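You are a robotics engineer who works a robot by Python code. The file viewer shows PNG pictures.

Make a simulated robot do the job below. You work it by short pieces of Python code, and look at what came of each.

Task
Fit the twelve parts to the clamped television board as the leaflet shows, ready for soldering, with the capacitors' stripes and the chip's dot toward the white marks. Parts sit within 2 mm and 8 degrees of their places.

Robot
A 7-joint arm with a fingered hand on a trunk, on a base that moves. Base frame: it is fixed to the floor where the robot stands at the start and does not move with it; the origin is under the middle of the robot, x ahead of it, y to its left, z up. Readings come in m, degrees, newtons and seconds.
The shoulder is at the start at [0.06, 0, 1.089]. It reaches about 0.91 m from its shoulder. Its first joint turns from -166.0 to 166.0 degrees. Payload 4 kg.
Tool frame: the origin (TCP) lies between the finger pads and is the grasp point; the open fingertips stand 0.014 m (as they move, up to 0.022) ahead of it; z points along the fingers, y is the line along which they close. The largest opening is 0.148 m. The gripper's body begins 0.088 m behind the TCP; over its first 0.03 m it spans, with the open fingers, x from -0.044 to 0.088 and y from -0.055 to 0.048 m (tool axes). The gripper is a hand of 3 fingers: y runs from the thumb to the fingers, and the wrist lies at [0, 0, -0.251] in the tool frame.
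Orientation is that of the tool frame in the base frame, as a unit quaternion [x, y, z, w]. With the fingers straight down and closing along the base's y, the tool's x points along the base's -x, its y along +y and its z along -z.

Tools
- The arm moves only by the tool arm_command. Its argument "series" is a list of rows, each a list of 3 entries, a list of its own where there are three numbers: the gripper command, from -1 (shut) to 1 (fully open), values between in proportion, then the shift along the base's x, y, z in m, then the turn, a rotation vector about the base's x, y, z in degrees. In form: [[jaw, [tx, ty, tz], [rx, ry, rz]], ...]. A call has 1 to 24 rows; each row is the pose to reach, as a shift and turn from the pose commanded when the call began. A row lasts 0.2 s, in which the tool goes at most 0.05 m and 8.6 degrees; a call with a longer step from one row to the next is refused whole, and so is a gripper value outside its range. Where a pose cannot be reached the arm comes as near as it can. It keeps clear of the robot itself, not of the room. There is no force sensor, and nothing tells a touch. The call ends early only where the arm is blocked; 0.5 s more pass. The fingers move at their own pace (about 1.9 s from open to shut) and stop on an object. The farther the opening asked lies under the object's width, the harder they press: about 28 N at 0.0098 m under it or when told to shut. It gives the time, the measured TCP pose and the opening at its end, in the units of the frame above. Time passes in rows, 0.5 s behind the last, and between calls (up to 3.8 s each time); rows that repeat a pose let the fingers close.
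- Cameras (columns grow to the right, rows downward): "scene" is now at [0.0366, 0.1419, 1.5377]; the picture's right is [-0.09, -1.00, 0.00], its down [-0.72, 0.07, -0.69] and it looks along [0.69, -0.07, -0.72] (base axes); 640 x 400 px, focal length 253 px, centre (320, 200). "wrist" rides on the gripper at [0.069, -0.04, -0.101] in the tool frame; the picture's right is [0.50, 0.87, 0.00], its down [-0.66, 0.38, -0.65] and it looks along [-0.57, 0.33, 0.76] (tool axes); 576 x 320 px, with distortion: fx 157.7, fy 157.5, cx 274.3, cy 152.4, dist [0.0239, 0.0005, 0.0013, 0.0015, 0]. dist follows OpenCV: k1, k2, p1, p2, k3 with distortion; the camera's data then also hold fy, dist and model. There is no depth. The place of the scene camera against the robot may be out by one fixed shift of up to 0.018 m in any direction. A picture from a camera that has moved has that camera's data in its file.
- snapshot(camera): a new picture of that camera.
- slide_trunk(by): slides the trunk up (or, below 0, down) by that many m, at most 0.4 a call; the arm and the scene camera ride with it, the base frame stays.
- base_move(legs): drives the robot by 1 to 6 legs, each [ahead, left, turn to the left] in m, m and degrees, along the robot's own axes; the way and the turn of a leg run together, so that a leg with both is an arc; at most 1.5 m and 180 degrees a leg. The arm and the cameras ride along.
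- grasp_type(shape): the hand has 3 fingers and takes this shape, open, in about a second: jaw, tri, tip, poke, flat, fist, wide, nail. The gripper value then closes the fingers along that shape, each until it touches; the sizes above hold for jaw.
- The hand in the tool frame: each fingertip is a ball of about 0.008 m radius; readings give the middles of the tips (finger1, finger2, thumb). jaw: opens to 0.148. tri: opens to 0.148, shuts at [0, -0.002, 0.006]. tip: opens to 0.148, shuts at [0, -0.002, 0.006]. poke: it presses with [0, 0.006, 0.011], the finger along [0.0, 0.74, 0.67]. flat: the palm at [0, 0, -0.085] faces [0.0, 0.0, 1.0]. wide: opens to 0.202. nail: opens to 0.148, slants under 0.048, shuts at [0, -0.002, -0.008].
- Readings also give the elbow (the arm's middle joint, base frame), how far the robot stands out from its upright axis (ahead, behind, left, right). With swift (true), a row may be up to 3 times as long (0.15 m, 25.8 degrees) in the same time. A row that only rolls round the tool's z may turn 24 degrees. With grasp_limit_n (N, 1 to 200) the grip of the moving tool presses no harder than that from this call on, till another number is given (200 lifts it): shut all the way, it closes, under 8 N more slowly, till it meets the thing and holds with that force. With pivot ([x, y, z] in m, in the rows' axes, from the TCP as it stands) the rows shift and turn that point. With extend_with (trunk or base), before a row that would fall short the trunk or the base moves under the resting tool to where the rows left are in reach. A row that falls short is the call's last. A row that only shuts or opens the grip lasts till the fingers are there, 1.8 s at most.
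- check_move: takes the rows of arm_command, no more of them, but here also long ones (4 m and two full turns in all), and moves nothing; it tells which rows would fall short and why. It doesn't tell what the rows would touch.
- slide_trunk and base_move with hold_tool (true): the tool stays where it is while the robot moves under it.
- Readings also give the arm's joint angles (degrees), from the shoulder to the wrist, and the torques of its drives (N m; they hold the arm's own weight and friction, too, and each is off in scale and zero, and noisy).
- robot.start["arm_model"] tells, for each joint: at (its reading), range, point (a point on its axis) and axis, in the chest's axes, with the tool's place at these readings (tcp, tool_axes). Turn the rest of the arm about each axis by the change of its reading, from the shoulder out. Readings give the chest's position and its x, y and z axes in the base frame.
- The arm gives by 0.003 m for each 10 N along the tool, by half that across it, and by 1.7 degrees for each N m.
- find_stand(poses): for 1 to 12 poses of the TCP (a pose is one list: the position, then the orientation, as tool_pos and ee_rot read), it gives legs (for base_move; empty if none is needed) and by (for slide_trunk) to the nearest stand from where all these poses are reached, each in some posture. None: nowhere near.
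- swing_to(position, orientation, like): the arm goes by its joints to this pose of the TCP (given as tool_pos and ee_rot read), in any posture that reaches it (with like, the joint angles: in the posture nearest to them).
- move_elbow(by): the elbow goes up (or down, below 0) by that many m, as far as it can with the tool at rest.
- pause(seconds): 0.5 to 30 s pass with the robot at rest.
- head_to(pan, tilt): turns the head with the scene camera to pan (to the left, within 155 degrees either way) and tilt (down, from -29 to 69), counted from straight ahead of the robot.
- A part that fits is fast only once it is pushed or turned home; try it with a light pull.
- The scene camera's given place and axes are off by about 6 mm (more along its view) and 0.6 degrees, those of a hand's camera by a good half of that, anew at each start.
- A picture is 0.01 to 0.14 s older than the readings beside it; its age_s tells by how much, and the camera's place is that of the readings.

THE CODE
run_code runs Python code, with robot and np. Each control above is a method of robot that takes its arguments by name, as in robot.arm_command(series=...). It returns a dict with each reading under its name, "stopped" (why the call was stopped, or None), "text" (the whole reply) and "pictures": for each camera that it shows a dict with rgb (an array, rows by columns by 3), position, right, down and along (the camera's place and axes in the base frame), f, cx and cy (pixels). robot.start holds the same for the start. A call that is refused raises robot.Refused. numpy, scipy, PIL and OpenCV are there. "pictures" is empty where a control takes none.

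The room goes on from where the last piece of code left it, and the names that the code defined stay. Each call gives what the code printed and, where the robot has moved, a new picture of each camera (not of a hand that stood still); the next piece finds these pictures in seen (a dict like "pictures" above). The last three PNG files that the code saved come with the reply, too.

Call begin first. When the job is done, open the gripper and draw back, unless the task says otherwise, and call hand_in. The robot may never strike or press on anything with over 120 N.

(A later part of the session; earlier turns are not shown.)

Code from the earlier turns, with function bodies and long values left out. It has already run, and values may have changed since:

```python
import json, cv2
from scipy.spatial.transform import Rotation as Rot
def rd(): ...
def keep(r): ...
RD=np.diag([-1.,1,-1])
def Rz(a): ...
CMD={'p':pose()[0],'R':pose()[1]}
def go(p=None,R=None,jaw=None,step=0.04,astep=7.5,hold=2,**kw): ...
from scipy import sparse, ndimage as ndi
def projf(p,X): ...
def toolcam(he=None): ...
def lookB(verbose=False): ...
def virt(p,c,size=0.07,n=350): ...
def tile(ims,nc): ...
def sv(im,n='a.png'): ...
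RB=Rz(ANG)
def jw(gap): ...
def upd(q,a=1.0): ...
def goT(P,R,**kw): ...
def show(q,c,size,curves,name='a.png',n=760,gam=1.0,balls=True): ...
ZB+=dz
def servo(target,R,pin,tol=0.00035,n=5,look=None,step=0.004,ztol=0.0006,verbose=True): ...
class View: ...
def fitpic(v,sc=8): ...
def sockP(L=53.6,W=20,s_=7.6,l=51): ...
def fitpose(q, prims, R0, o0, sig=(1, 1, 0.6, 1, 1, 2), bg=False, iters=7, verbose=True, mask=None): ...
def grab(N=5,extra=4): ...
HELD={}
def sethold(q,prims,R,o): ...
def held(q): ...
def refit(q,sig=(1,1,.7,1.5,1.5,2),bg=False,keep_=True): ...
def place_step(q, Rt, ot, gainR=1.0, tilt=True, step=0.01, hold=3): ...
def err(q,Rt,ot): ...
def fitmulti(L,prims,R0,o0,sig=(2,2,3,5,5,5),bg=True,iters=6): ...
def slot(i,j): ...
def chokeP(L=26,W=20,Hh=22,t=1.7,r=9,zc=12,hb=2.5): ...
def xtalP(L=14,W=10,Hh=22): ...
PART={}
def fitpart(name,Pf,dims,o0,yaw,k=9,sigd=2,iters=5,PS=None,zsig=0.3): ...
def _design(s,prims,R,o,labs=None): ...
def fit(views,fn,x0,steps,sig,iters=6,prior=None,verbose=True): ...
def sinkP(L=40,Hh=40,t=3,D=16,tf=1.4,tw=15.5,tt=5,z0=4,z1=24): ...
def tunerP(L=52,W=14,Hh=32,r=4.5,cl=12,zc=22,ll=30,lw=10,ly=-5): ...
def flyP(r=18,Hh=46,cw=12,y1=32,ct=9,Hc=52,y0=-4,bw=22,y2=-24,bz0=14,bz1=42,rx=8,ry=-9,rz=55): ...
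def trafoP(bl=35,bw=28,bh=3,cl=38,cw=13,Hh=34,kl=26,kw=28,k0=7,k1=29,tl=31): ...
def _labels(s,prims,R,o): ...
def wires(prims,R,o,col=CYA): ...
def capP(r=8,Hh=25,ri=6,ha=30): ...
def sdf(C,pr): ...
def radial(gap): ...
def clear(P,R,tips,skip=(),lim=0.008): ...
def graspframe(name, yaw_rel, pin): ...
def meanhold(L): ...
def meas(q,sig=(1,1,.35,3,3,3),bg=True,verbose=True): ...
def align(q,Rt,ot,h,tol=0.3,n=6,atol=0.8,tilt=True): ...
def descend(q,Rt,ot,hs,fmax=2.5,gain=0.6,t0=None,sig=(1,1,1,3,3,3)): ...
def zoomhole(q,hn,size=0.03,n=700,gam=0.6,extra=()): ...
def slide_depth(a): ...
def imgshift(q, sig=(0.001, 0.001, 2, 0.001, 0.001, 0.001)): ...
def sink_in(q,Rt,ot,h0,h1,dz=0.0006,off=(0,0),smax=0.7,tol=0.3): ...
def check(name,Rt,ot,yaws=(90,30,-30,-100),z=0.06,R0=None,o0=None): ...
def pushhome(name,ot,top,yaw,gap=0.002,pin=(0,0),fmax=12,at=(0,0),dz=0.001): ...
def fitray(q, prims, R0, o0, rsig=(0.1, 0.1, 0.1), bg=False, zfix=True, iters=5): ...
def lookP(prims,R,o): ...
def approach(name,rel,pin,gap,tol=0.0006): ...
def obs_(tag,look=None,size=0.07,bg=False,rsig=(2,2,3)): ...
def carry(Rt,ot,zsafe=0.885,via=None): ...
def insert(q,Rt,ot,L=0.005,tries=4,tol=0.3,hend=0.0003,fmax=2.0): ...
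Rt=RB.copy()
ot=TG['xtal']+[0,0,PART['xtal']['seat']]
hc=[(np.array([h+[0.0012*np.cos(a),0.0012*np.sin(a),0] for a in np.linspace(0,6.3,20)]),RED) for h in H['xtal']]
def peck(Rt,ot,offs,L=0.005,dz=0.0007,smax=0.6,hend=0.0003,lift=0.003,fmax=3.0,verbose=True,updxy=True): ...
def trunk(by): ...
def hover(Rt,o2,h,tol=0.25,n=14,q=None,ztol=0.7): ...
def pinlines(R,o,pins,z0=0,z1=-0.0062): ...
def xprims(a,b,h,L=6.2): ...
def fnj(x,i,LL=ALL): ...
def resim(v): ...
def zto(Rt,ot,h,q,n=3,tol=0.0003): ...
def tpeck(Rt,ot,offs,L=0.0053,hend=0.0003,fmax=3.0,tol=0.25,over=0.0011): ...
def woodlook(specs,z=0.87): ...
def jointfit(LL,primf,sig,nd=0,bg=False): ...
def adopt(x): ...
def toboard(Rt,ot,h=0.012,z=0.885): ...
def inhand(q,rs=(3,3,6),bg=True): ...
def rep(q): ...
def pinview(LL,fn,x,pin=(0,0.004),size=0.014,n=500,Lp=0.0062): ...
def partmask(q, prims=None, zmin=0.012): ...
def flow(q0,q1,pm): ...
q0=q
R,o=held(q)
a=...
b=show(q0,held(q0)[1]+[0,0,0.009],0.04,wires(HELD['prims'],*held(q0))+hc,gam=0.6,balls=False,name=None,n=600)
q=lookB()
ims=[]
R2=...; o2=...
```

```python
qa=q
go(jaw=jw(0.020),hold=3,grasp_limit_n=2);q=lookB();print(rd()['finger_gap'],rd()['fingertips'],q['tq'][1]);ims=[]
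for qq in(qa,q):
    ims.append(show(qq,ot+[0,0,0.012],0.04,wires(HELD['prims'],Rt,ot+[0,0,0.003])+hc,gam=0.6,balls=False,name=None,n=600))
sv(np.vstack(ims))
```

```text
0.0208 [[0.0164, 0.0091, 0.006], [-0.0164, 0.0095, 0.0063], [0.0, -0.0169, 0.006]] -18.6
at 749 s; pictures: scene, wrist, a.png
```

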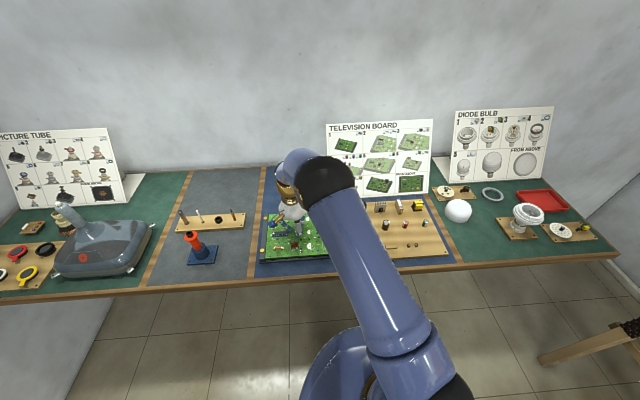

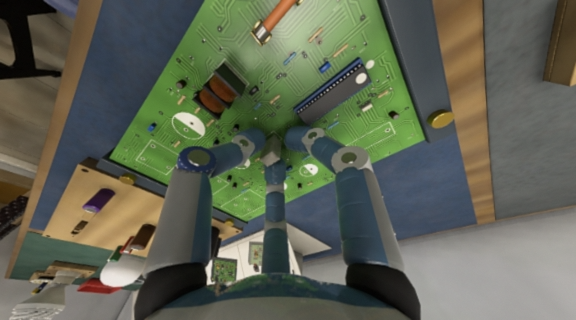

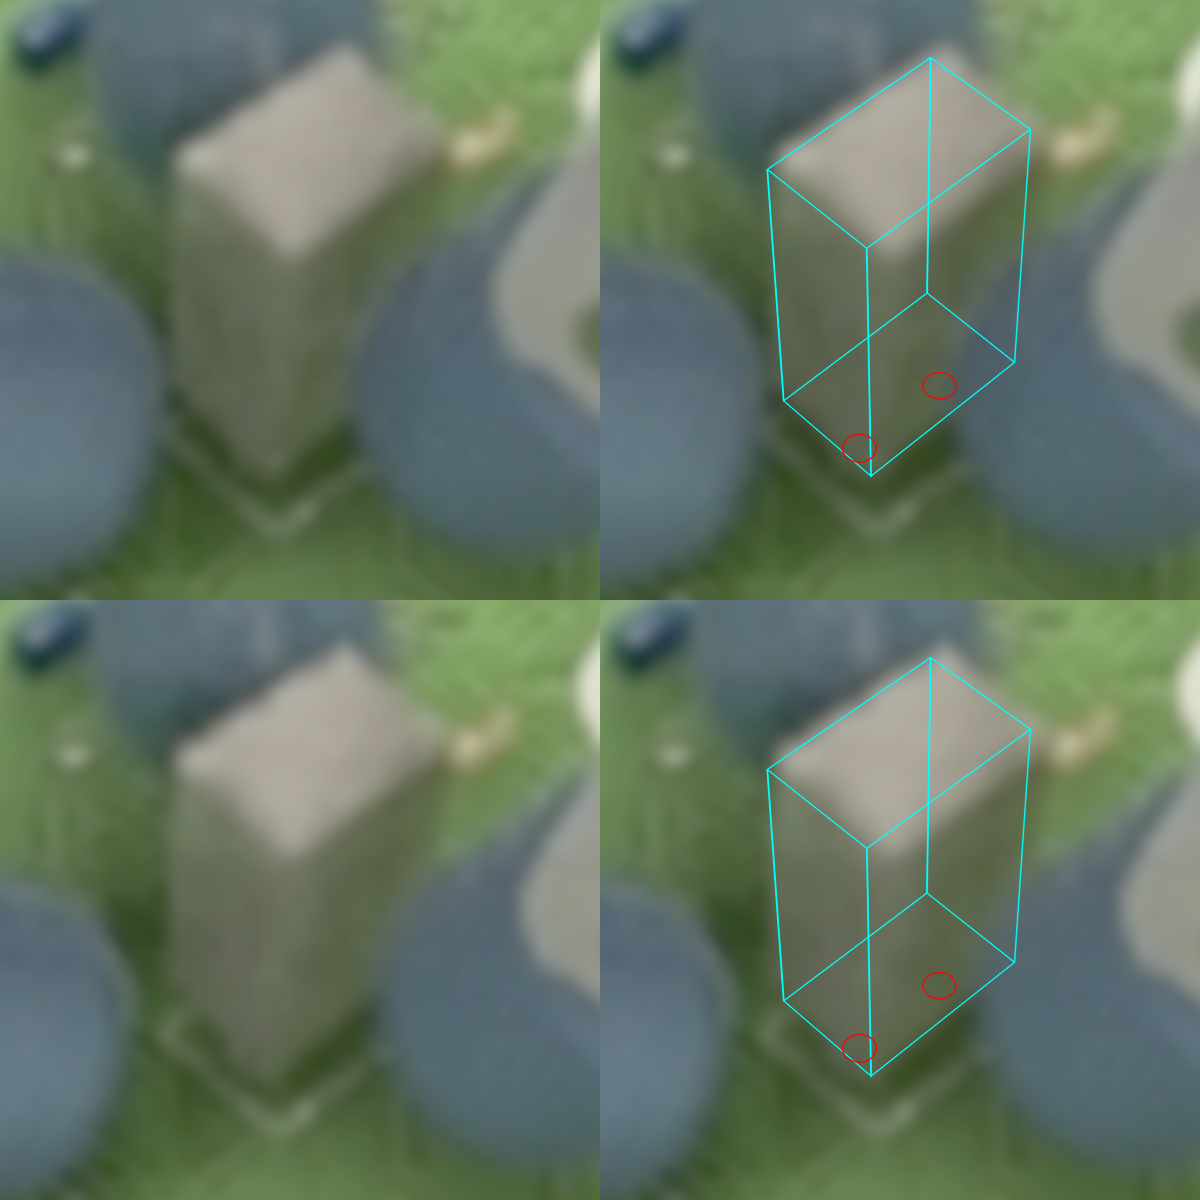

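```python
go(jaw=jw(0.026),hold=0);go(CMD['p']+[0,0,0.035],step=0.007,hold=1)
PART['xtal']['R'],PART['xtal']['o']=Rt,ot+[0,0,0.0035]
ims=[];L=pushhome('xtal',ot,0.0237,-90,gap=0.0005,pin=(0,0.004),fmax=12)
go(jaw=0.5,hold=0);L=check('xtal',Rt,ot)
```

```text
clear {}
  err mm [ 1.22 -0.45  1.58] deg [ 0.11 -0.08  0.3 ] n 46 tq -16.78 -3.91
  err mm [0.94 0.06 1.39] deg [ 0.16 -0.27 -0.18] n 49 tq -15.57 -3.32
  pos [0.73 0.6  7.2 ] lag [-0.2  0.5  0.8] F~ 1.6 tips [[4.7, 4.2, 7.2], [-7.2, 4.3, 6.1], [-0.2, -6.8, 7.1]] n 48
  pos [0.69 0.85 7.08] lag [-0.3  0.8  1.7] F~ 2.6 tips [[4.7, 4.2, 7.2], [-8.1, 3.9, 6.4], [-0.2, -6.8, 7.1]] n 47
  pos [1.   1.12 6.86] lag [-0.   1.1  2.4] F~ 5.8 tips [[4.7, 4.2, 7.2], [-8.1, 3.9, 6.4], [-0.2, -6.8, 7.1]] n 49
  pos [1.   1.17 6.86] lag [0.  1.1 3.5] F~ 6.5 tips [[4.7, 4.2, 7.2], [-8.1, 3.9, 6.4], [-0.2, -6.8, 7.1]] n 46
  pos [1.37 1.27 6.73] lag [0.4 1.2 4.3] F~ 8.6 tips [[6.0, 3.7, 6.6], [-8.1, 3.9, 6.4], [-0.2, -6.8, 7.1]] n 48
  pos [1.93 1.34 6.55] lag [0.9 1.3 5.1] F~ 13.0 tips [[6.0, 3.7, 6.6], [-8.1, 3.9, 6.4], [-0.2, -6.8, 7.1]] n 46
t: 770.2
tool_pos: [0.6894, 0.3298, 0.8475]
ee_rot: [0.734, -0.68, 0.001, 0.001]
finger_gap: 0.1101
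shape: jaw
fingertips: [[0.0556, 0.0328, 0.0054], [-0.0559, 0.0318, 0.0056], [0.0001, -0.0645, 0.006]]
joint angles: [-57.6, 88.4, -90.5, 77.7, 88.3, 90.8, 172.3]
joint torques: [0.74, -17.55, -7.34, -0.03, -0.07, -0.01, -0.07]
elbow: [0.3621, 0.3132, 1.0926]
out of reach, approached as far as the arm can: row 3 (row 3: joint 7 at its end (1 is at the shoulder); short by 0.001 m and 8.0 degrees)
joints allow a turn about the tool's z of: [0.0, -360.0]
trunk travel left (down, up): [-0.513, 0.077]
robot x, y, heading: [0.1848, -0.0182, 16.8]
stands out: [0.67, 0.345, 0.33, 0.289]
chest position: [0.1819, -0.0168, 1.0835]
chest axes: [[0.9574, 0.2889, -0.0001], [-0.2889, 0.9574, -0.0002], [0.0001, 0.0003, 1.0]]
head pan, tilt: [-5.4, 46.1]
t: 770.6
tool_pos: [0.6895, 0.3302, 0.847]
ee_rot: [0.734, -0.68, 0.001, 0.001]
finger_gap: 0.1101
shape: jaw
fingertips: [[0.0556, 0.0328, 0.0054], [-0.0559, 0.0318, 0.0056], [0.0001, -0.0645, 0.006]]
joint angles: [-57.6, 88.3, -90.5, 77.8, 88.3, 90.8, 172.2]
joint torques: [-0.26, -18.18, -7.64, 0.31, -0.04, -0.06, -0.06]
elbow: [0.3621, 0.3132, 1.0926]
out of reach, approached as far as the arm can: row 1 (row 1: joint 7 at its end (1 is at the shoulder); short by 0.0 m and 7.0 degrees)
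joints allow a turn about the tool's z of: [0.0, -340.0]
trunk travel left (down, up): [-0.517, 0.073]
robot x, y, heading: [0.1848, -0.0182, 16.8]
stands out: [0.67, 0.345, 0.33, 0.289]
chest position: [0.1814, -0.0169, 1.0812]
chest axes: [[0.9574, 0.2888, -0.0001], [-0.2888, 0.9574, -0.0002], [0.0, 0.0002, 1.0]]
head pan, tilt: [-5.4, 46.1]
t: 770.8
tool_pos: [0.6896, 0.3302, 0.8471]
ee_rot: [0.734, -0.679, 0.001, 0.001]
finger_gap: 0.1101
shape: jaw
fingertips: [[0.0556, 0.0328, 0.0054], [-0.0559, 0.0318, 0.0056], [0.0001, -0.0645, 0.006]]
joint angles: [-57.6, 88.3, -90.5, 77.8, 88.3, 90.8, 172.2]
joint torques: [0.21, -18.0, -7.42, 0.16, -0.01, -0.02, -0.04]
elbow: [0.3621, 0.3132, 1.0926]
out of reach, approached as far as the arm can: row 1 (row 1: joint 7 at its end (1 is at the shoulder); short by 0.0 m and 7.0 degrees)
joints allow a turn about the tool's z of: [0.0, -340.0]
trunk travel left (down, up): [-0.517, 0.073]
robot x, y, heading: [0.1848, -0.0182, 16.8]
stands out: [0.67, 0.345, 0.33, 0.289]
chest position: [0.1815, -0.0169, 1.0812]
chest axes: [[0.9574, 0.2887, -0.0001], [-0.2887, 0.9574, -0.0002], [0.0001, 0.0002, 1.0]]
head pan, tilt: [-5.4, 46.1]
fit [-0.67  1.9   2.78  6.   -3.08  2.86] sd [0.33 0.44 0.44 1.15 0.81 1.1 ] rms 9.5 it 2
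xtal offset mm [-0.67  1.9   3.28] deg [ 6.  -3.1  2.9] [56, 61, 55, 57]
at 771 s; pictures: scene, wrist, a.png
```

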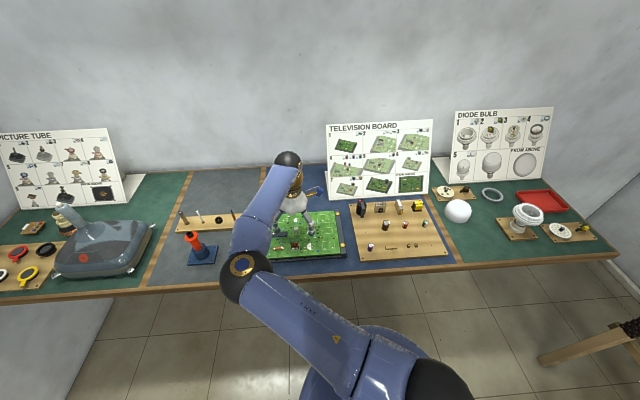

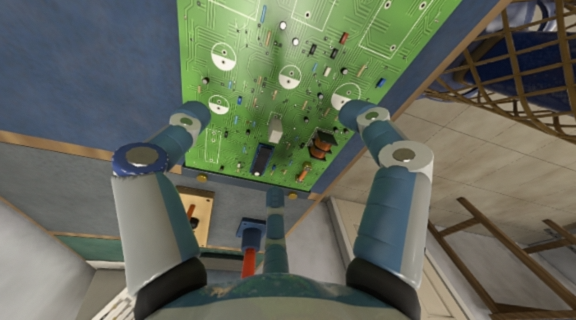

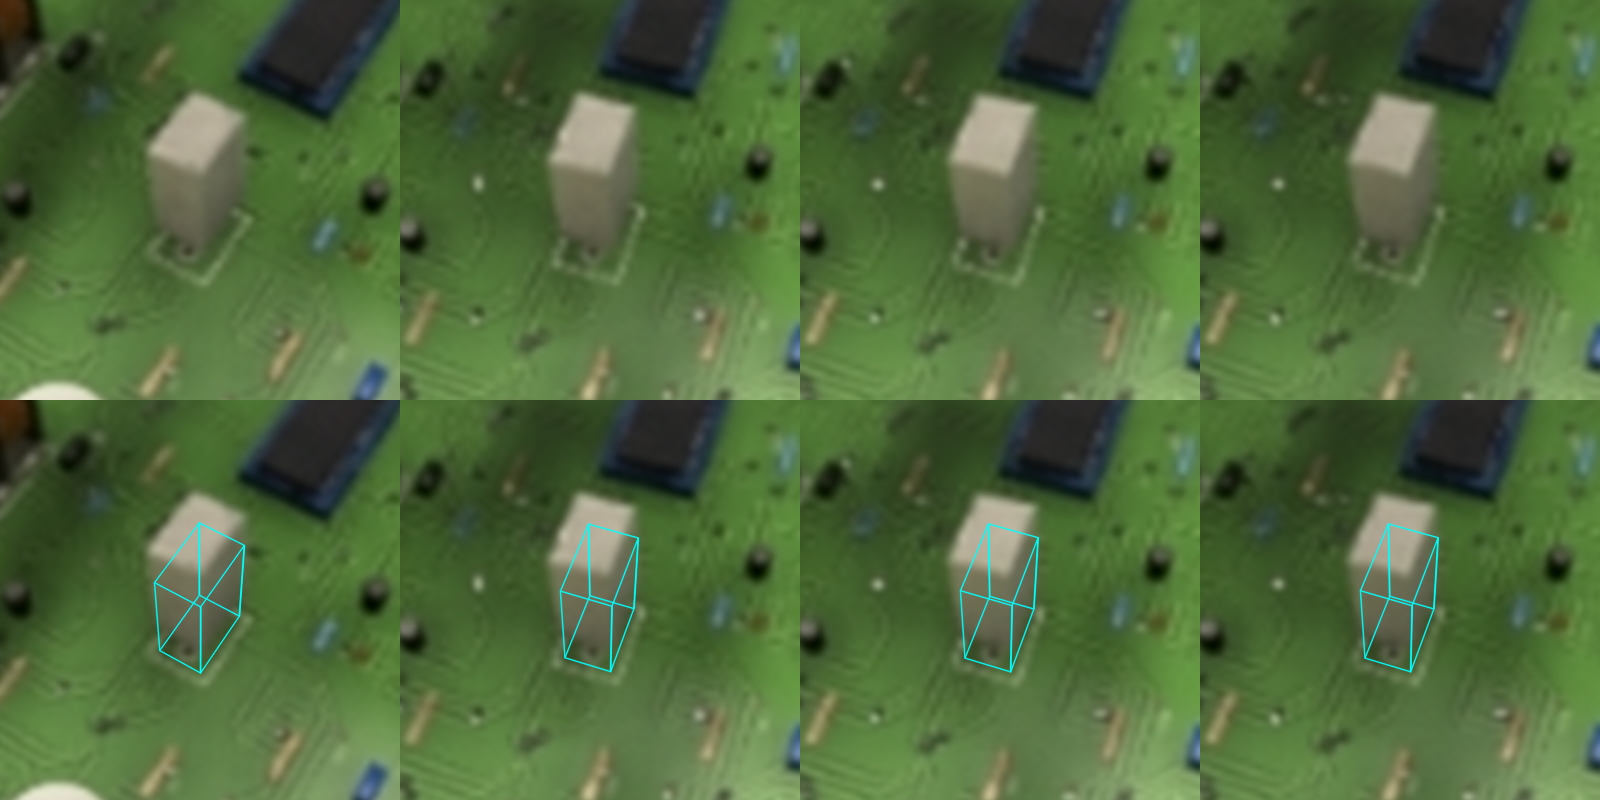

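```python
def yawof(R,lo=-256):
    M=R@RD.T;y=np.degrees(np.arctan2(M[1,0],M[0,0]));return y-360 if y>lo+360 else y
_go0=go
def go(p=None,R=None,jaw=None,**kw):
    if R is not None:
        y0,y1=yawof(CMD['R'],-262),yawof(R,-250)
        if abs(y1-y0)>150:
            k2=dict(kw);k2['hold']=0
            _go0(None if p is None else (CMD['p']+np.array(p))/2,Rz((y0+y1)/2)@RD,jaw,**k2)
    return _go0(p,R,jaw,**kw)
print(yawof(CMD['R'],-262))
go([CMD['p'][0],CMD['p'][1],0.87],hold=0)
go(R=Rz(-170)@RD,hold=0);go(R=Rz(-90)@RD,hold=1);print(rd()['joint angles'],rd()['elbow'])
keep(robot.move_elbow(by=0.2));print(rd()['joint angles'],rd()['elbow'])
upd(lookB())
L=check('xtal',Rt,ot,yaws=(-100,-30,30,90),o0=ot+[0,0,0.005]);print(rd()['joint angles'])
```

```text
77.85815161823382
t: 773.4
tool_pos: [0.6896, 0.3316, 0.8704]
ee_rot: [0.733, -0.68, -0.001, 0.003]
finger_gap: 0.1101
shape: jaw
fingertips: [[0.0556, 0.0328, 0.0054], [-0.0559, 0.0318, 0.0056], [0.0001, -0.0645, 0.006]]
joint angles: [-57.1, 90.4, -95.7, 77.0, 91.5, 95.8, 172.6]
joint torques: [0.29, -18.2, -7.6, 0.73, -0.1, 0.1, -0.07]
elbow: [0.3664, 0.3129, 1.0916]
out of reach, approached as far as the arm can: row 1 (row 1: joint 7 at its end (1 is at the shoulder); short by 0.001 m and 7.0 degrees)
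joints allow a turn about the tool's z of: [0.0, -340.0]
trunk travel left (down, up): [-0.517, 0.073]
robot x, y, heading: [0.1848, -0.0182, 16.8]
stands out: [0.671, 0.345, 0.33, 0.289]
chest position: [0.1819, -0.017, 1.0901]
chest axes: [[0.9574, 0.2887, -0.0002], [-0.2887, 0.9574, -0.0002], [0.0001, 0.0002, 1.0]]
head pan, tilt: [-5.4, 46.1]
[-57.2, 88.4, -96.2, 77.2, 89.7, 96.5, -19.8] [0.3669, 0.3122, 1.0854]
[-27.8, 47.9, -13.4, 77.1, 11.7, 56.4, 12.3] [0.4416, 0.185, 1.271]
fit [-0.49  0.88  0.38 -2.47 -3.07 -0.89] sd [0.25 0.24 0.11 0.62 0.66 0.62] rms 6.91 it 2
xtal offset mm [-0.49  0.88  5.38] deg [-2.5 -3.1 -0.9] [72, 76, 67, 59]
[-1.9, 52.3, 29.0, 78.4, -27.7, 55.9, -142.8]
at 790 s; pictures: scene, wrist, a.png
```

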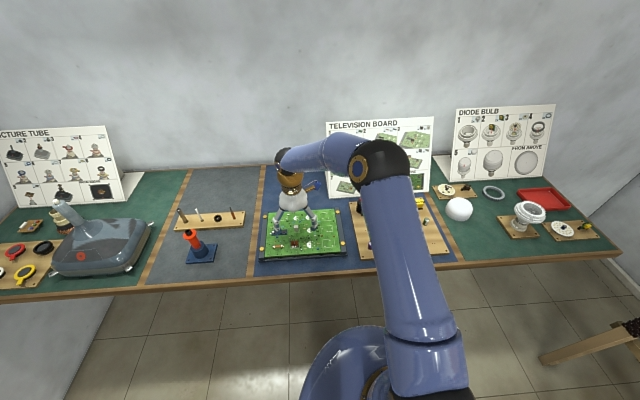

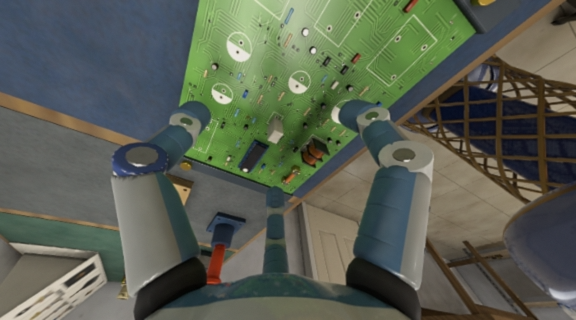

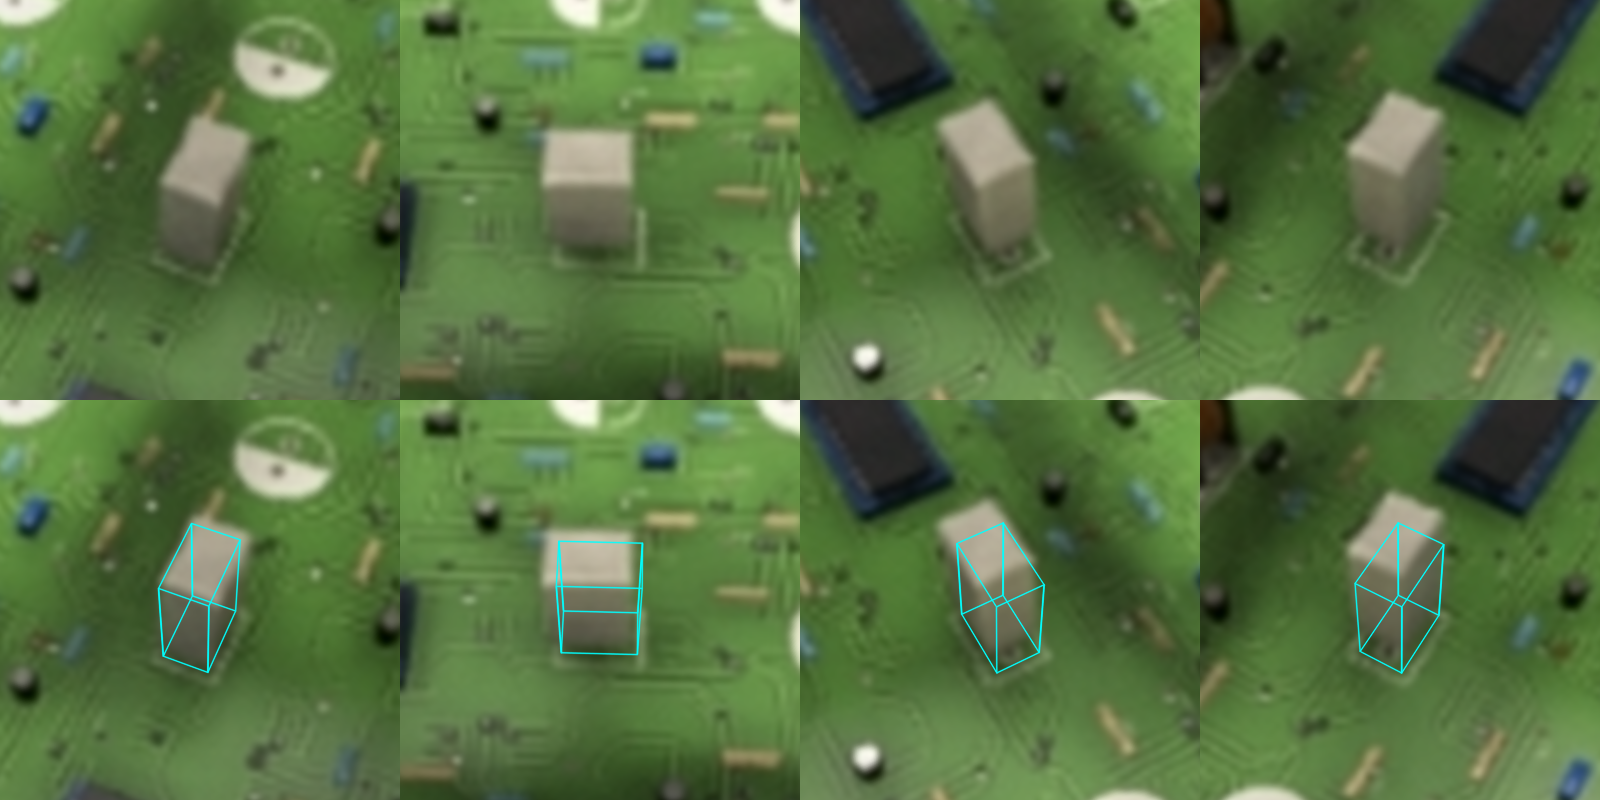

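```python
def sideview(c,az,tilt,dist,hcam,dry=False):
    # camera looks toward azimuth az (deg, from +u to +v), stands dist from c at height hcam over the board
    a=np.radians(az);f_=np.array([np.cos(a),np.sin(a),0]);ax=np.cross(f_,[0,0,1.])
    R=Rot.from_rotvec(ax*np.radians(tilt)).as_matrix()@Rz(az-30)@RD
    C=np.array([c[0],c[1],ZB+hcam])-f_*dist;P=C-R@toolcam()['position'];return P,R
go([CMD['p'][0],CMD['p'][1],0.89],hold=0);go(R=Rz(-30)@RD,jaw=jw(0.004),hold=0)
P,R=sideview(ot,0,48,0.085,0.058);print(P,R[:,2],clear(P,R,radial(0.004),lim=0.03))
goT(P+[0,0,0.04],R,hold=1);goT(P,R,hold=3,step=0.015);q=lookB(True);print(rd()['elbow'],rd()['joint angles'])
pt=PART['xtal']
show(q,ot+[0,0,0.008],0.04,wires(pt['prims'],pt['R'],pt['o'])+hc,gam=0.6,balls=False)
```

```text
[0.8024 0.1203 0.8455] [ 0.7431  0.     -0.6691] {('xtal', 0): np.float64(25.2), ('xtal', 2): np.float64(26.1)}
loc n 31 / 34 med 0.18 shift mm [-0.09  0.58 -0.38] deg [-0.01  0.06  0.03]
[0.3342, 0.2697, 1.2514] [-58.7, 53.2, -42.0, 110.8, -9.4, -15.4, -7.5]
at 798 s; pictures: scene, wrist, a.png
```

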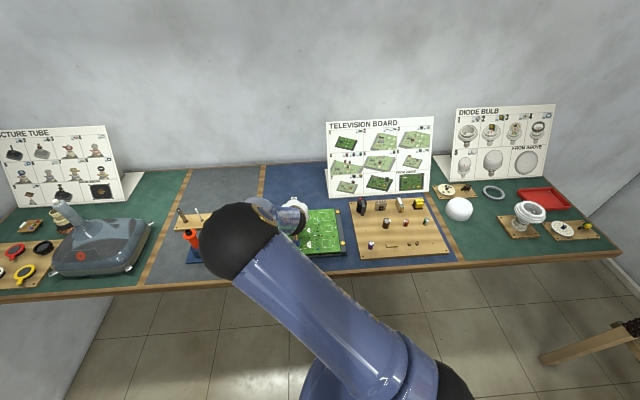

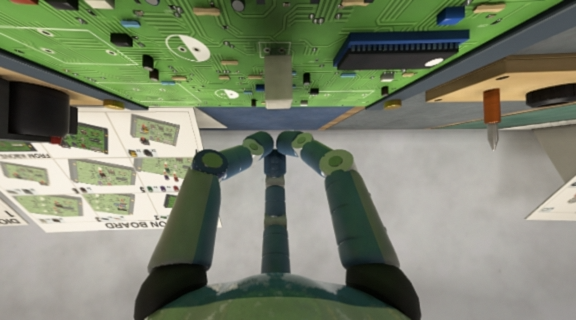

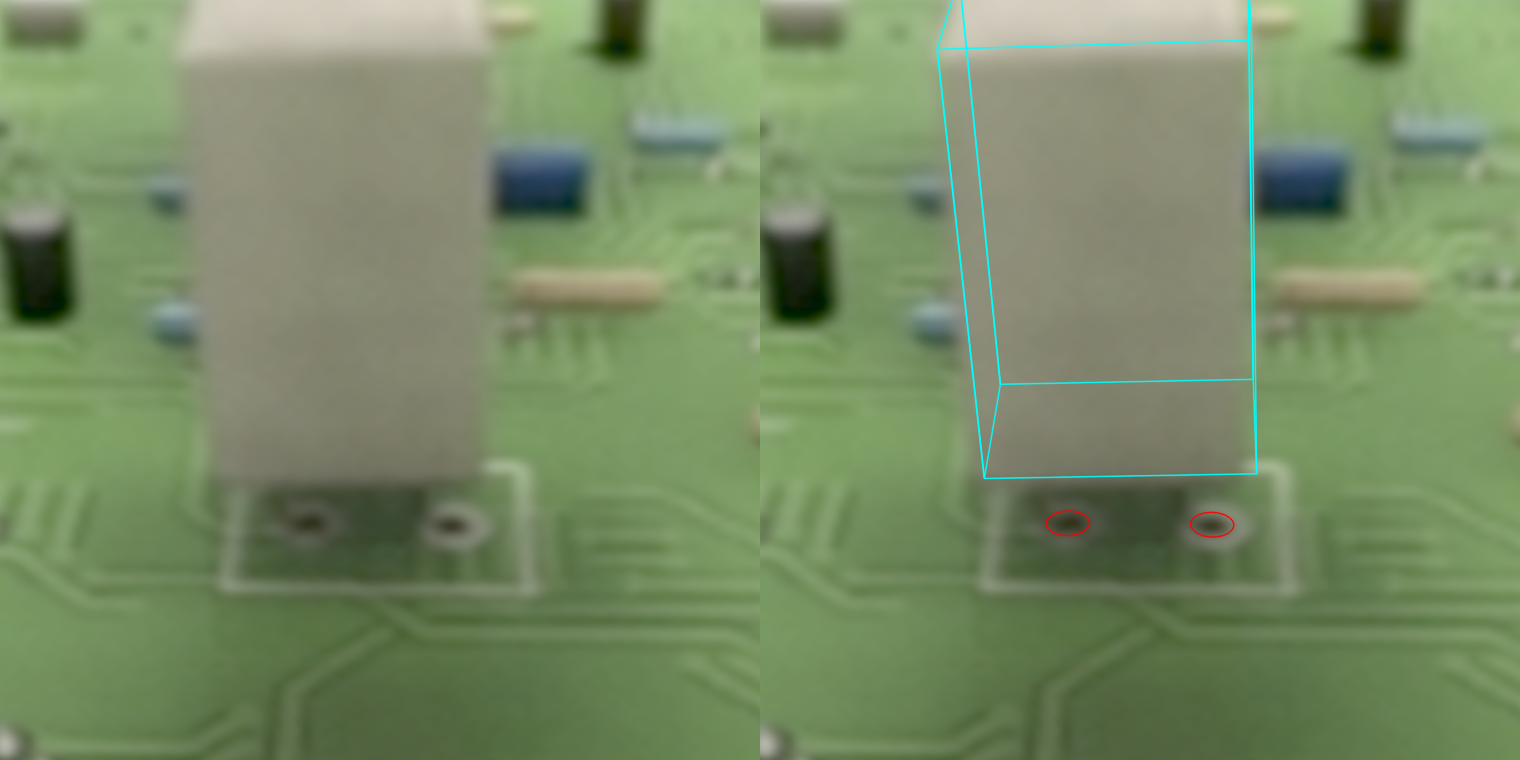

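```python
qA=q
def enh(q,c,size,n=700,lo=2,hi=98):
    im=virt(q,c,size,n)['rgb'].astype(float);a,b=np.percentile(im,lo),np.percentile(im,hi);return np.clip((im-a)/(b-a)*255,0,255).astype(np.uint8)
go(CMD['p']+[0,0,0.05],hold=0)
go([0.7556,0.12,0.90],Rz(60)@RD,hold=0)
P,R=sideview(ot,90,48,0.085,0.058);print(P,R[:,2],clear(P,R,radial(0.004),lim=0.03))
goT(P+[0,0,0.045],R,hold=1);print(rd()['elbow'],rd()['joint angles'])
goT(P,R,hold=3,step=0.015);q=lookB(True);qB=q
sv(np.hstack([enh(qA,ot+[0,0,0.003],0.022),enh(qB,ot+[0,0,0.003],0.022)]),'b.png')
show(q,ot+[0,0,0.014],0.045,wires(pt['prims'],pt['R'],pt['o'])+hc,gam=0.6,balls=False)
```

```text
[0.7552 0.1667 0.8455] [ 0.      0.7431 -0.6691] {('choke', 0): np.float64(29.9), ('xtal', 0): np.float64(23.0), ('xtal', 2): np.float64(23.8)}
[0.5577, -0.063, 1.1568] [34.0, 73.0, 68.5, 87.1, -22.2, 42.8, -131.9]
loc n 14 / 17 med 0.18 shift mm [-0.52 -0.43 -0.16] deg [-0.    0.22  0.18]
at 805 s; pictures: scene, wrist, b.png, a.png
```

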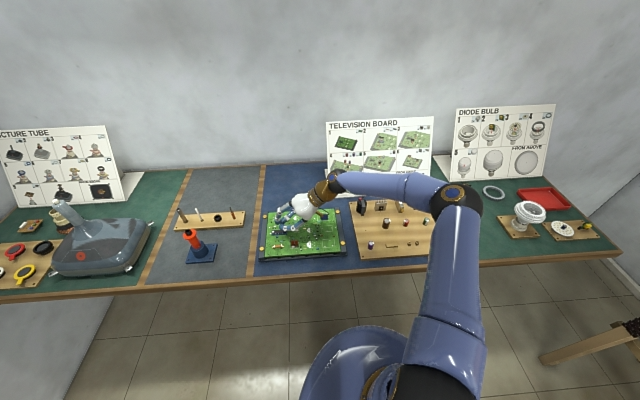

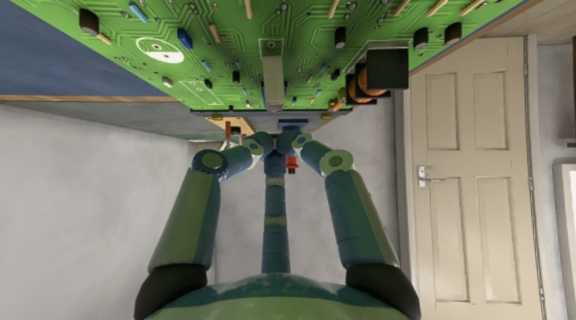

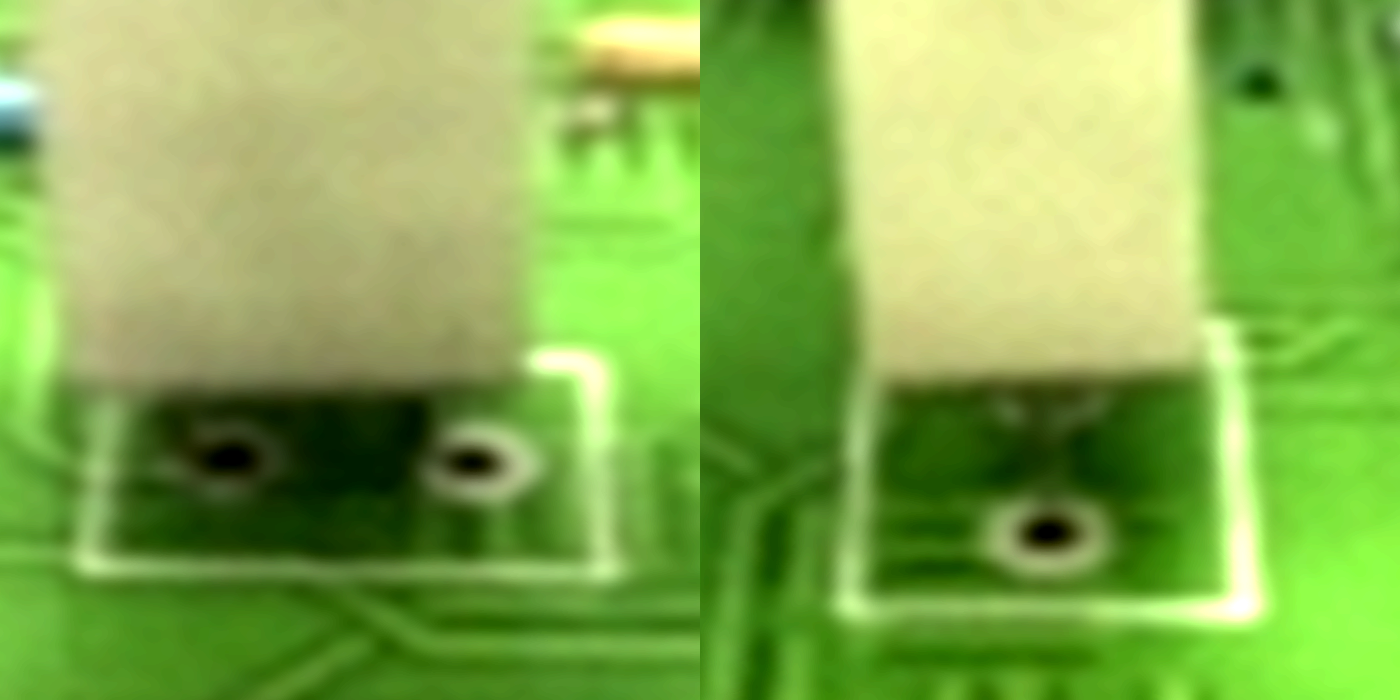

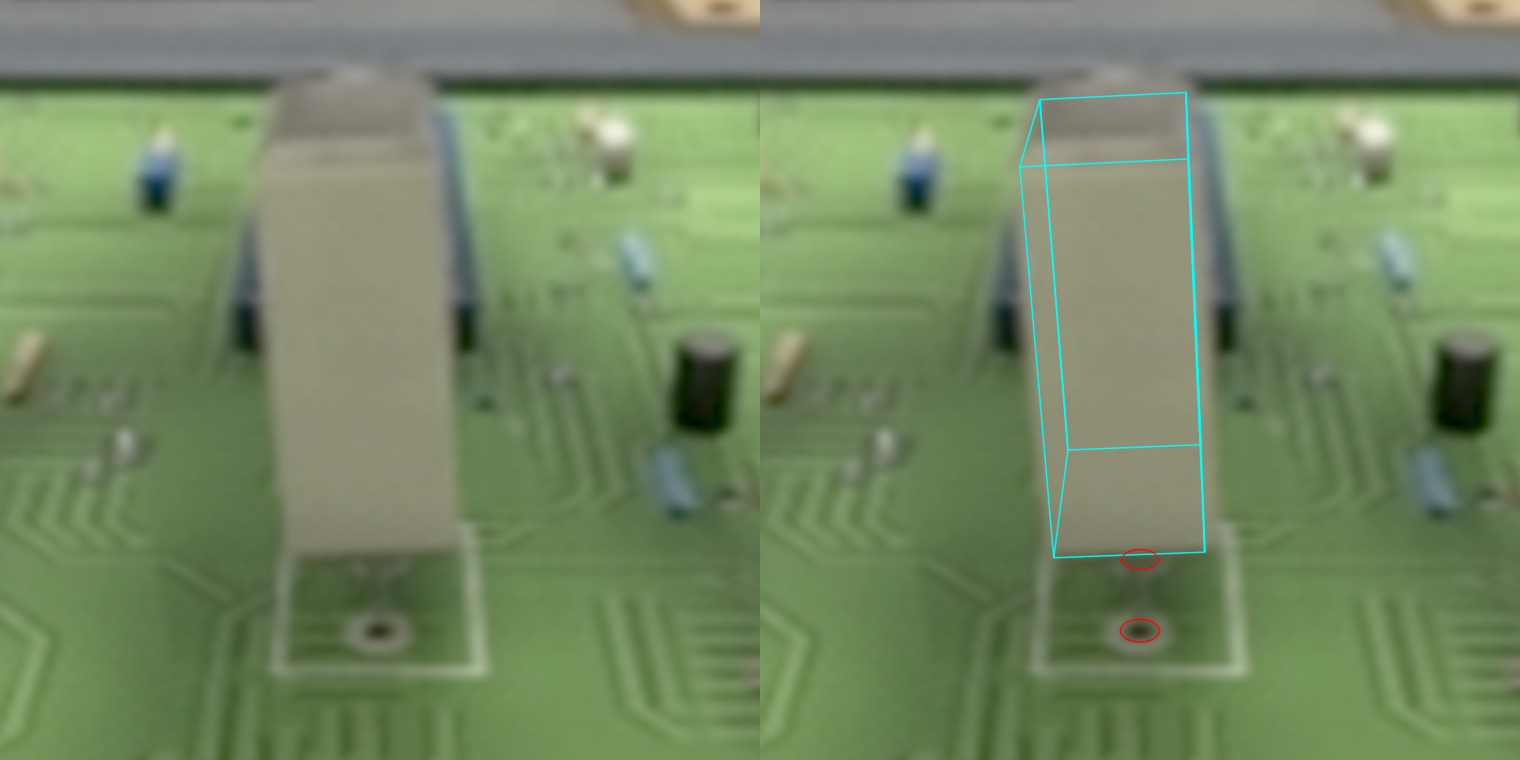

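```python
def boxp(a,b,h): return [('b',np.array([0,0,h/2])*1e-3,np.array([a,b,h])*1e-3)]
def fitdims(L,primf,R0,o0,sigp,sigd,bg=True,fingers=True):
    nd=len(sigd);fn=lambda x,i:(primf(x[6:]),Rot.from_rotvec(x[3:6],degrees=True).as_matrix()@R0,o0+x[:3]*1e-3);x=np.zeros(6+nd)
    for k in range(3):
        vs=[View(q,*fn(x,0),bg=bg,fingers=fingers) for q in L]
        x,sd=fit(vs,fn,x,[.25,.25,.25,.8,.8,.8]+[.25]*nd,list(sigp)+list(sigd),4,prior=np.zeros(6+nd),verbose=k==2)
    return fn(x,0),x,vs
L4=L
(pr,R,o),x,vs=fitdims([qA,qB],lambda d:boxp(10+d[0],14+d[1],24+d[2]),Rot.from_rotvec([-0.5,-2.5,0],degrees=True).as_matrix()@Rt,ot+[-0.0003,0.0017,0.0054],(1,1,1,2,2,3),(.5,.5,.7),fingers=False)
print((o-ot)*1e3,Rot.from_matrix(R@Rt.T).as_rotvec(degrees=True),(o[2]-ZB)*1e3)
ims=[show(qq,o+[0,0,0.008],0.04,wires(pr,R,o)+pinlines(R,o,[(0,.004),(0,-.004)],z1=-(o[2]-ZB))+hc,gam=0.7,balls=False,name=None,n=400) for qq in [qA,qB]+L4]
sv(tile(ims,2) if False else np.vstack([np.hstack(ims[i:i+2]) for i in(0,2,4)]))
```

```text
fit [ 0.41 -0.42  0.25 -1.09 -2.27 -0.94  0.24 -0.54 -0.44] sd [0.11 0.15 0.11 0.44 0.37 0.53 0.11 0.13 0.13] rms 6.98 it 3
[0.1124 1.283  5.6489] [-1.6068 -4.7706 -0.9244] 6.811695645437377
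at 805 s; pictures: a.png
```

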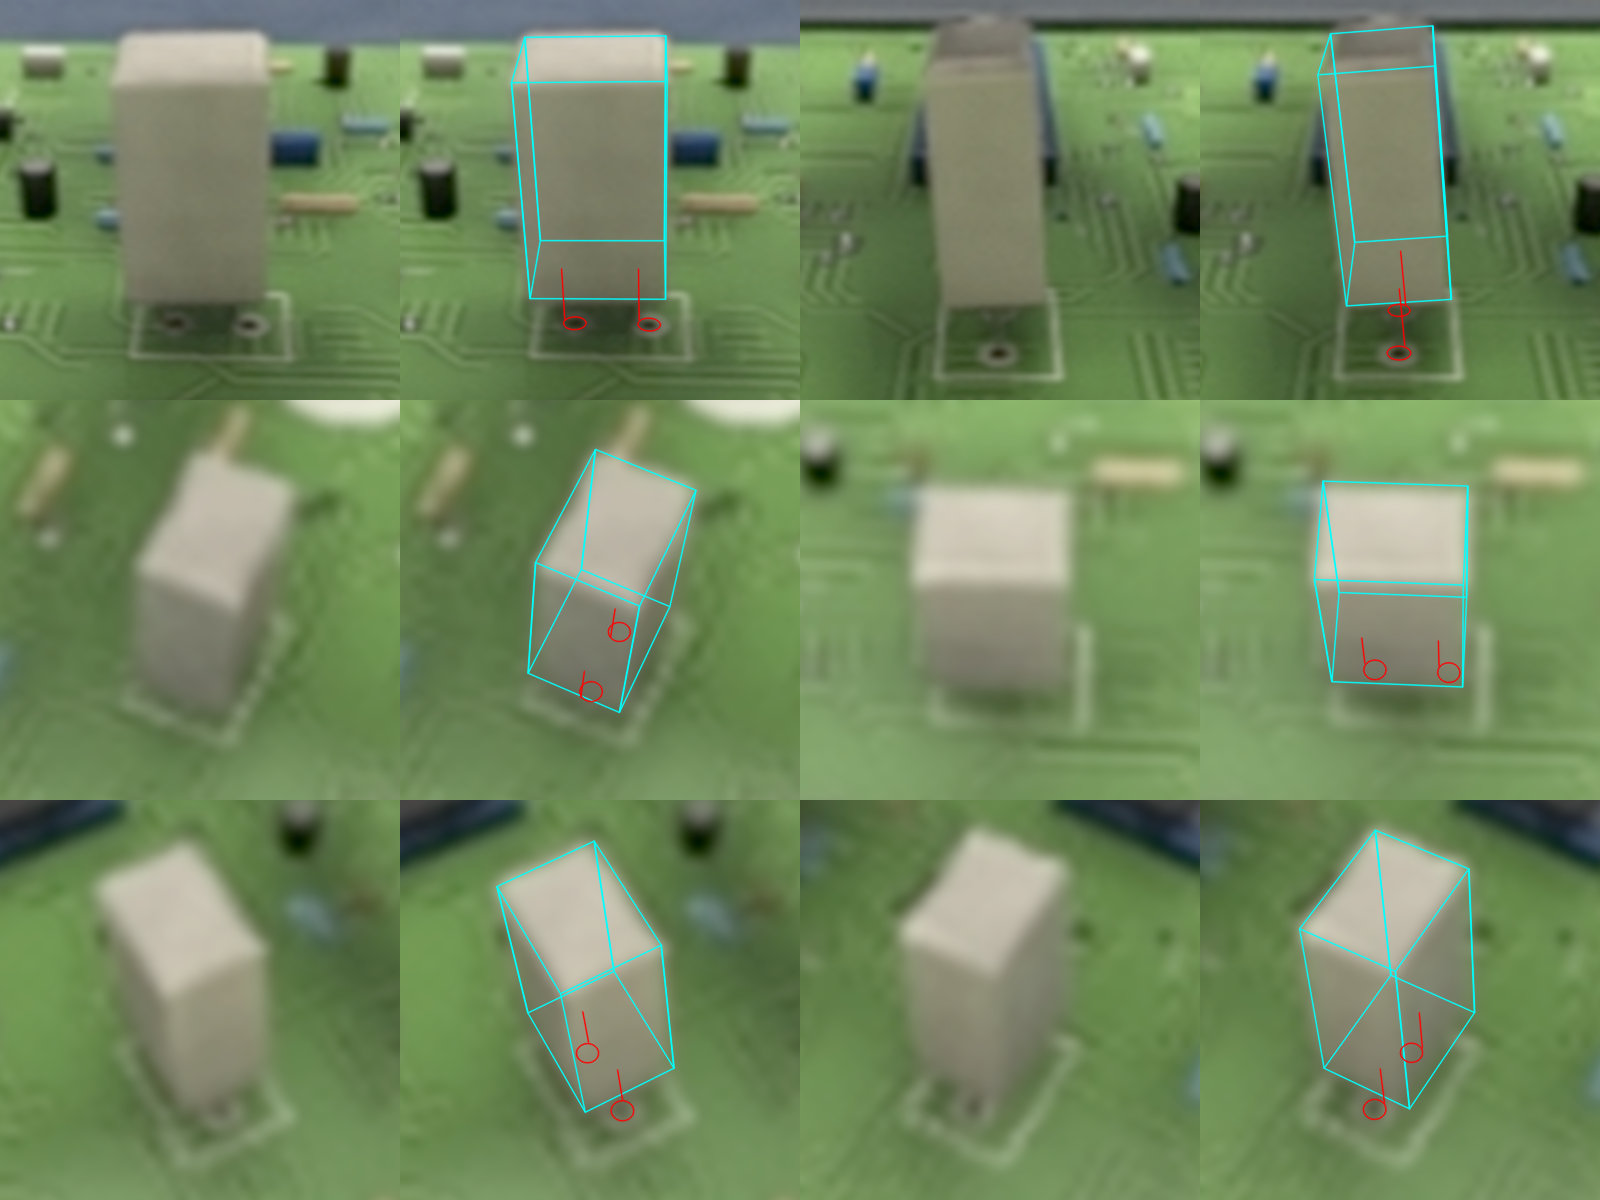

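```python
def planeview(q,o,ex,ey,xr,yr,sc=25,gam=0.8,gridstep=1):
    a=np.arange(xr[0],xr[1],1/sc);b=np.arange(yr[1],yr[0],-1/sc)
    X=o+1e-3*(a[None,:,None]*ex+b[:,None,None]*ey);uv=np.clip(projf(q,X),-1e4,1e4).astype(np.float32)
    im=cv2.remap(q['rgb'],uv[...,0],uv[...,1],cv2.INTER_LANCZOS4);raw=im.copy()
    im=(255*(im/255.)**gam).astype(np.uint8)
    for x_ in range(int(np.ceil(xr[0])),int(xr[1]),gridstep):
        c=int(round((x_-xr[0])*sc))
        for y_ in range(int(np.ceil(yr[0])),int(yr[1]),gridstep):
            r=int(round((yr[1]-y_)*sc));cv2.circle(im,(c,r),1 if (x_%5 or y_%5) else 3,(255,0,0) if x_ and y_ else (0,0,255),-1)
    return im,raw,a,b
c0=np.r_[ot[:2],ZB];ez=np.array([0,0,1.]);eu,ev=RB[:,0],RB[:,1]
A1=planeview(qA,c0-0.0054*eu,-ev,ez,(-12,12),(-2,34));B1=planeview(qB,c0+(0.0017-0.007)*ev,eu,ez,(-12,12),(-2,34))
sv(np.hstack([A1[0],B1[0]]))
import matplotlib;matplotlib.use('Agg')
for nm,V_ in(('A',A1),('B',B1)):
    im,raw,a,b=V_;raw=raw.astype(float);ch=raw[...,1]-(raw[...,0]+raw[...,2])/2
    for z0 in(8,11,14,17,20,23,26):
        m=(b>z0-1)&(b<z0+1);g=np.linalg.norm(np.gradient(ndi.gaussian_filter1d(raw[m].mean(0),4,axis=0),axis=0),axis=1)
        l=(a<-3.5)&(a>-11);r=(a>3)&(a<9);xl,xr=a[l][g[l].argmax()],a[r][g[r].argmax()];print(nm,z0,round(xl,2),round(xr,2),'centre',round((xl+xr)/2,2),'w',round(xr-xl,2))
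```

```text
Traceback (most recent call last):
  File "code120", line 14, in <module>
    import matplotlib;matplotlib.use('Agg')
    ^^^^^^^^^^^^^^^^^
ModuleNotFoundError: No module named 'matplotlib'
at 805 s; pictures: a.png
```

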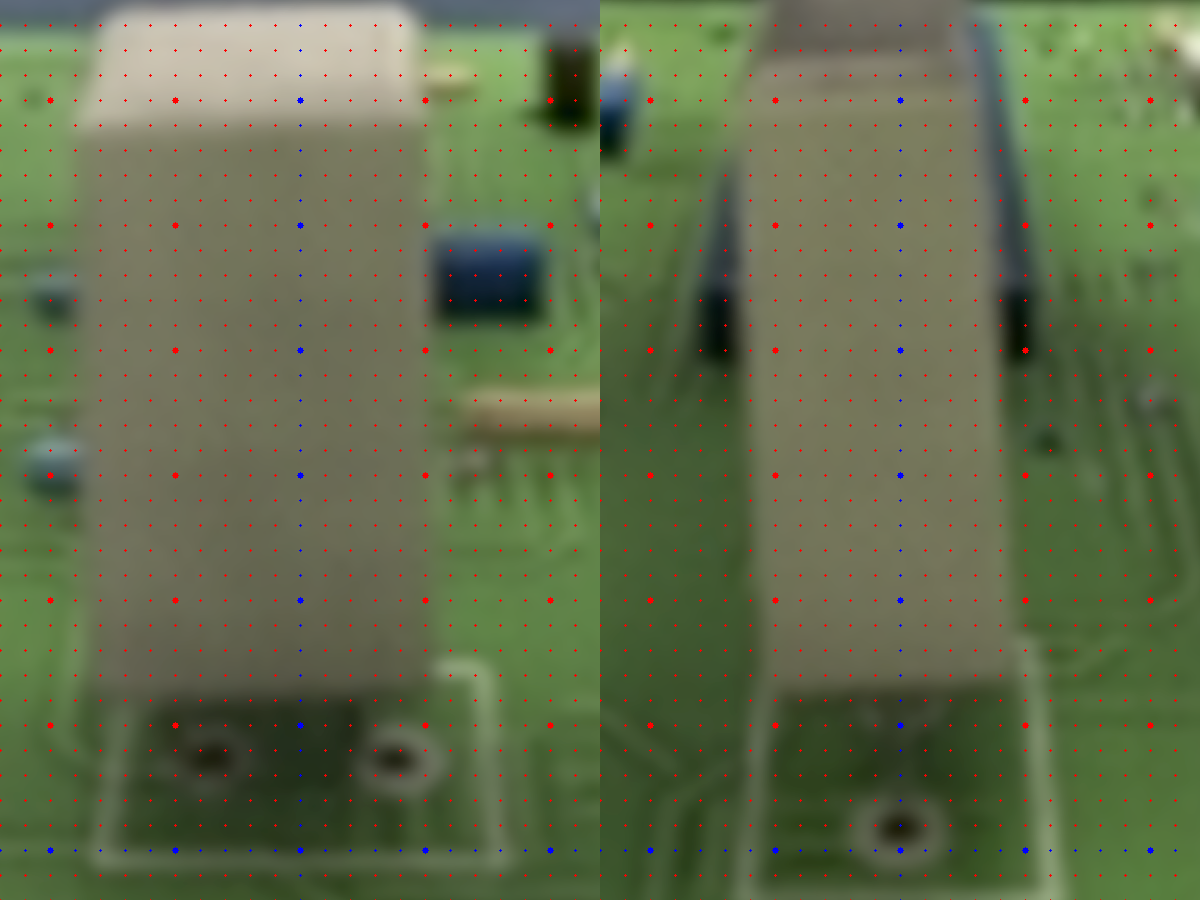

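```python
pt=PART['xtal'];pt['prims']=boxp(10,14,23.5);pt['R']=Rot.from_rotvec([-1.3,-2.9,0],degrees=True).as_matrix()@Rt;pt['o']=c0+1e-3*(-0.4*eu+1.5*ev+6.45*ez)
ot=np.r_[ot[:2],ZB+0.0014]
go(CMD['p']+[0,0,0.05],hold=0);go([0.7556,0.12,0.90],Rz(0)@RD,hold=0);go(R=Rz(-90)@RD,jaw=jw(0.024),hold=0,grasp_limit_n=3)
keep(robot.move_elbow(by=0.15));print(rd()['joint angles'],rd()['elbow'])
RG,PG=graspframe('xtal',-90,(0,-2.3,21.5));P=pt['o']-RG@PG;print(clear(P,RG,radial(0.024),['xtal']))
goT(P+[0,0,0.03],RG,hold=3,step=0.03);upd(lookB());goT(P+[0,0,0.010],RG,hold=3,step=0.01);upd(lookB())
q=servo(pt['o'],RG,PG,tol=0.0004,ztol=0.001,n=6)
sethold(q,pt['prims'],pt['R'],pt['o']);HELD['name']='xtal';print(HELD['o']*1e3);q0=q
ims=[show(q,pt['o']+[0,0,0.008],0.04,wires(pt['prims'],pt['R'],pt['o']),gam=0.7,balls=False,name=None,n=500)]
pm=partmask(q0)
go(jaw=jw(0.0175),hold=1,grasp_limit_n=2);q=lookB();print(flow(q0,q,pm),(q['P']-q0['P'])*1e3,rd()['fingertips'])
go(jaw=jw(0.0105),hold=3,grasp_limit_n=2);q=lookB();print(flow(q0,q,pm),(q['P']-q0['P'])*1e3,rd()['fingertips']);q1=q
ims.append(show(q,pt['o']+[0,0,0.008],0.04,wires(pt['prims'],pt['R'],pt['o']),gam=0.7,balls=False,name=None,n=500));sv(np.vstack(ims))
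```

```text
[-13.8, 45.3, 9.2, 75.6, -7.6, 60.0, 24.4] [0.4619, 0.1392, 1.2819]
{}
  err mm [-0.27 -0.06  0.65] deg [ 0.11 -0.06  0.09] n 35 tq -18.12 -5.06
[ 0.0748 -2.0642 22.157 ]
[-0.0576  0.2269] [-0.0372  0.0465  0.0054] [[0.0145, 0.0081, 0.0057], [-0.0141, 0.0077, 0.0061], [0.0003, -0.0169, 0.0058]]
[-0.127 -0.25 ] [0.0336 0.0718 0.0666] [[0.0124, 0.0077, 0.0059], [-0.0119, 0.0066, 0.0059], [-0.0007, -0.014, 0.0064]]
at 819 s; pictures: scene, wrist, a.png
```

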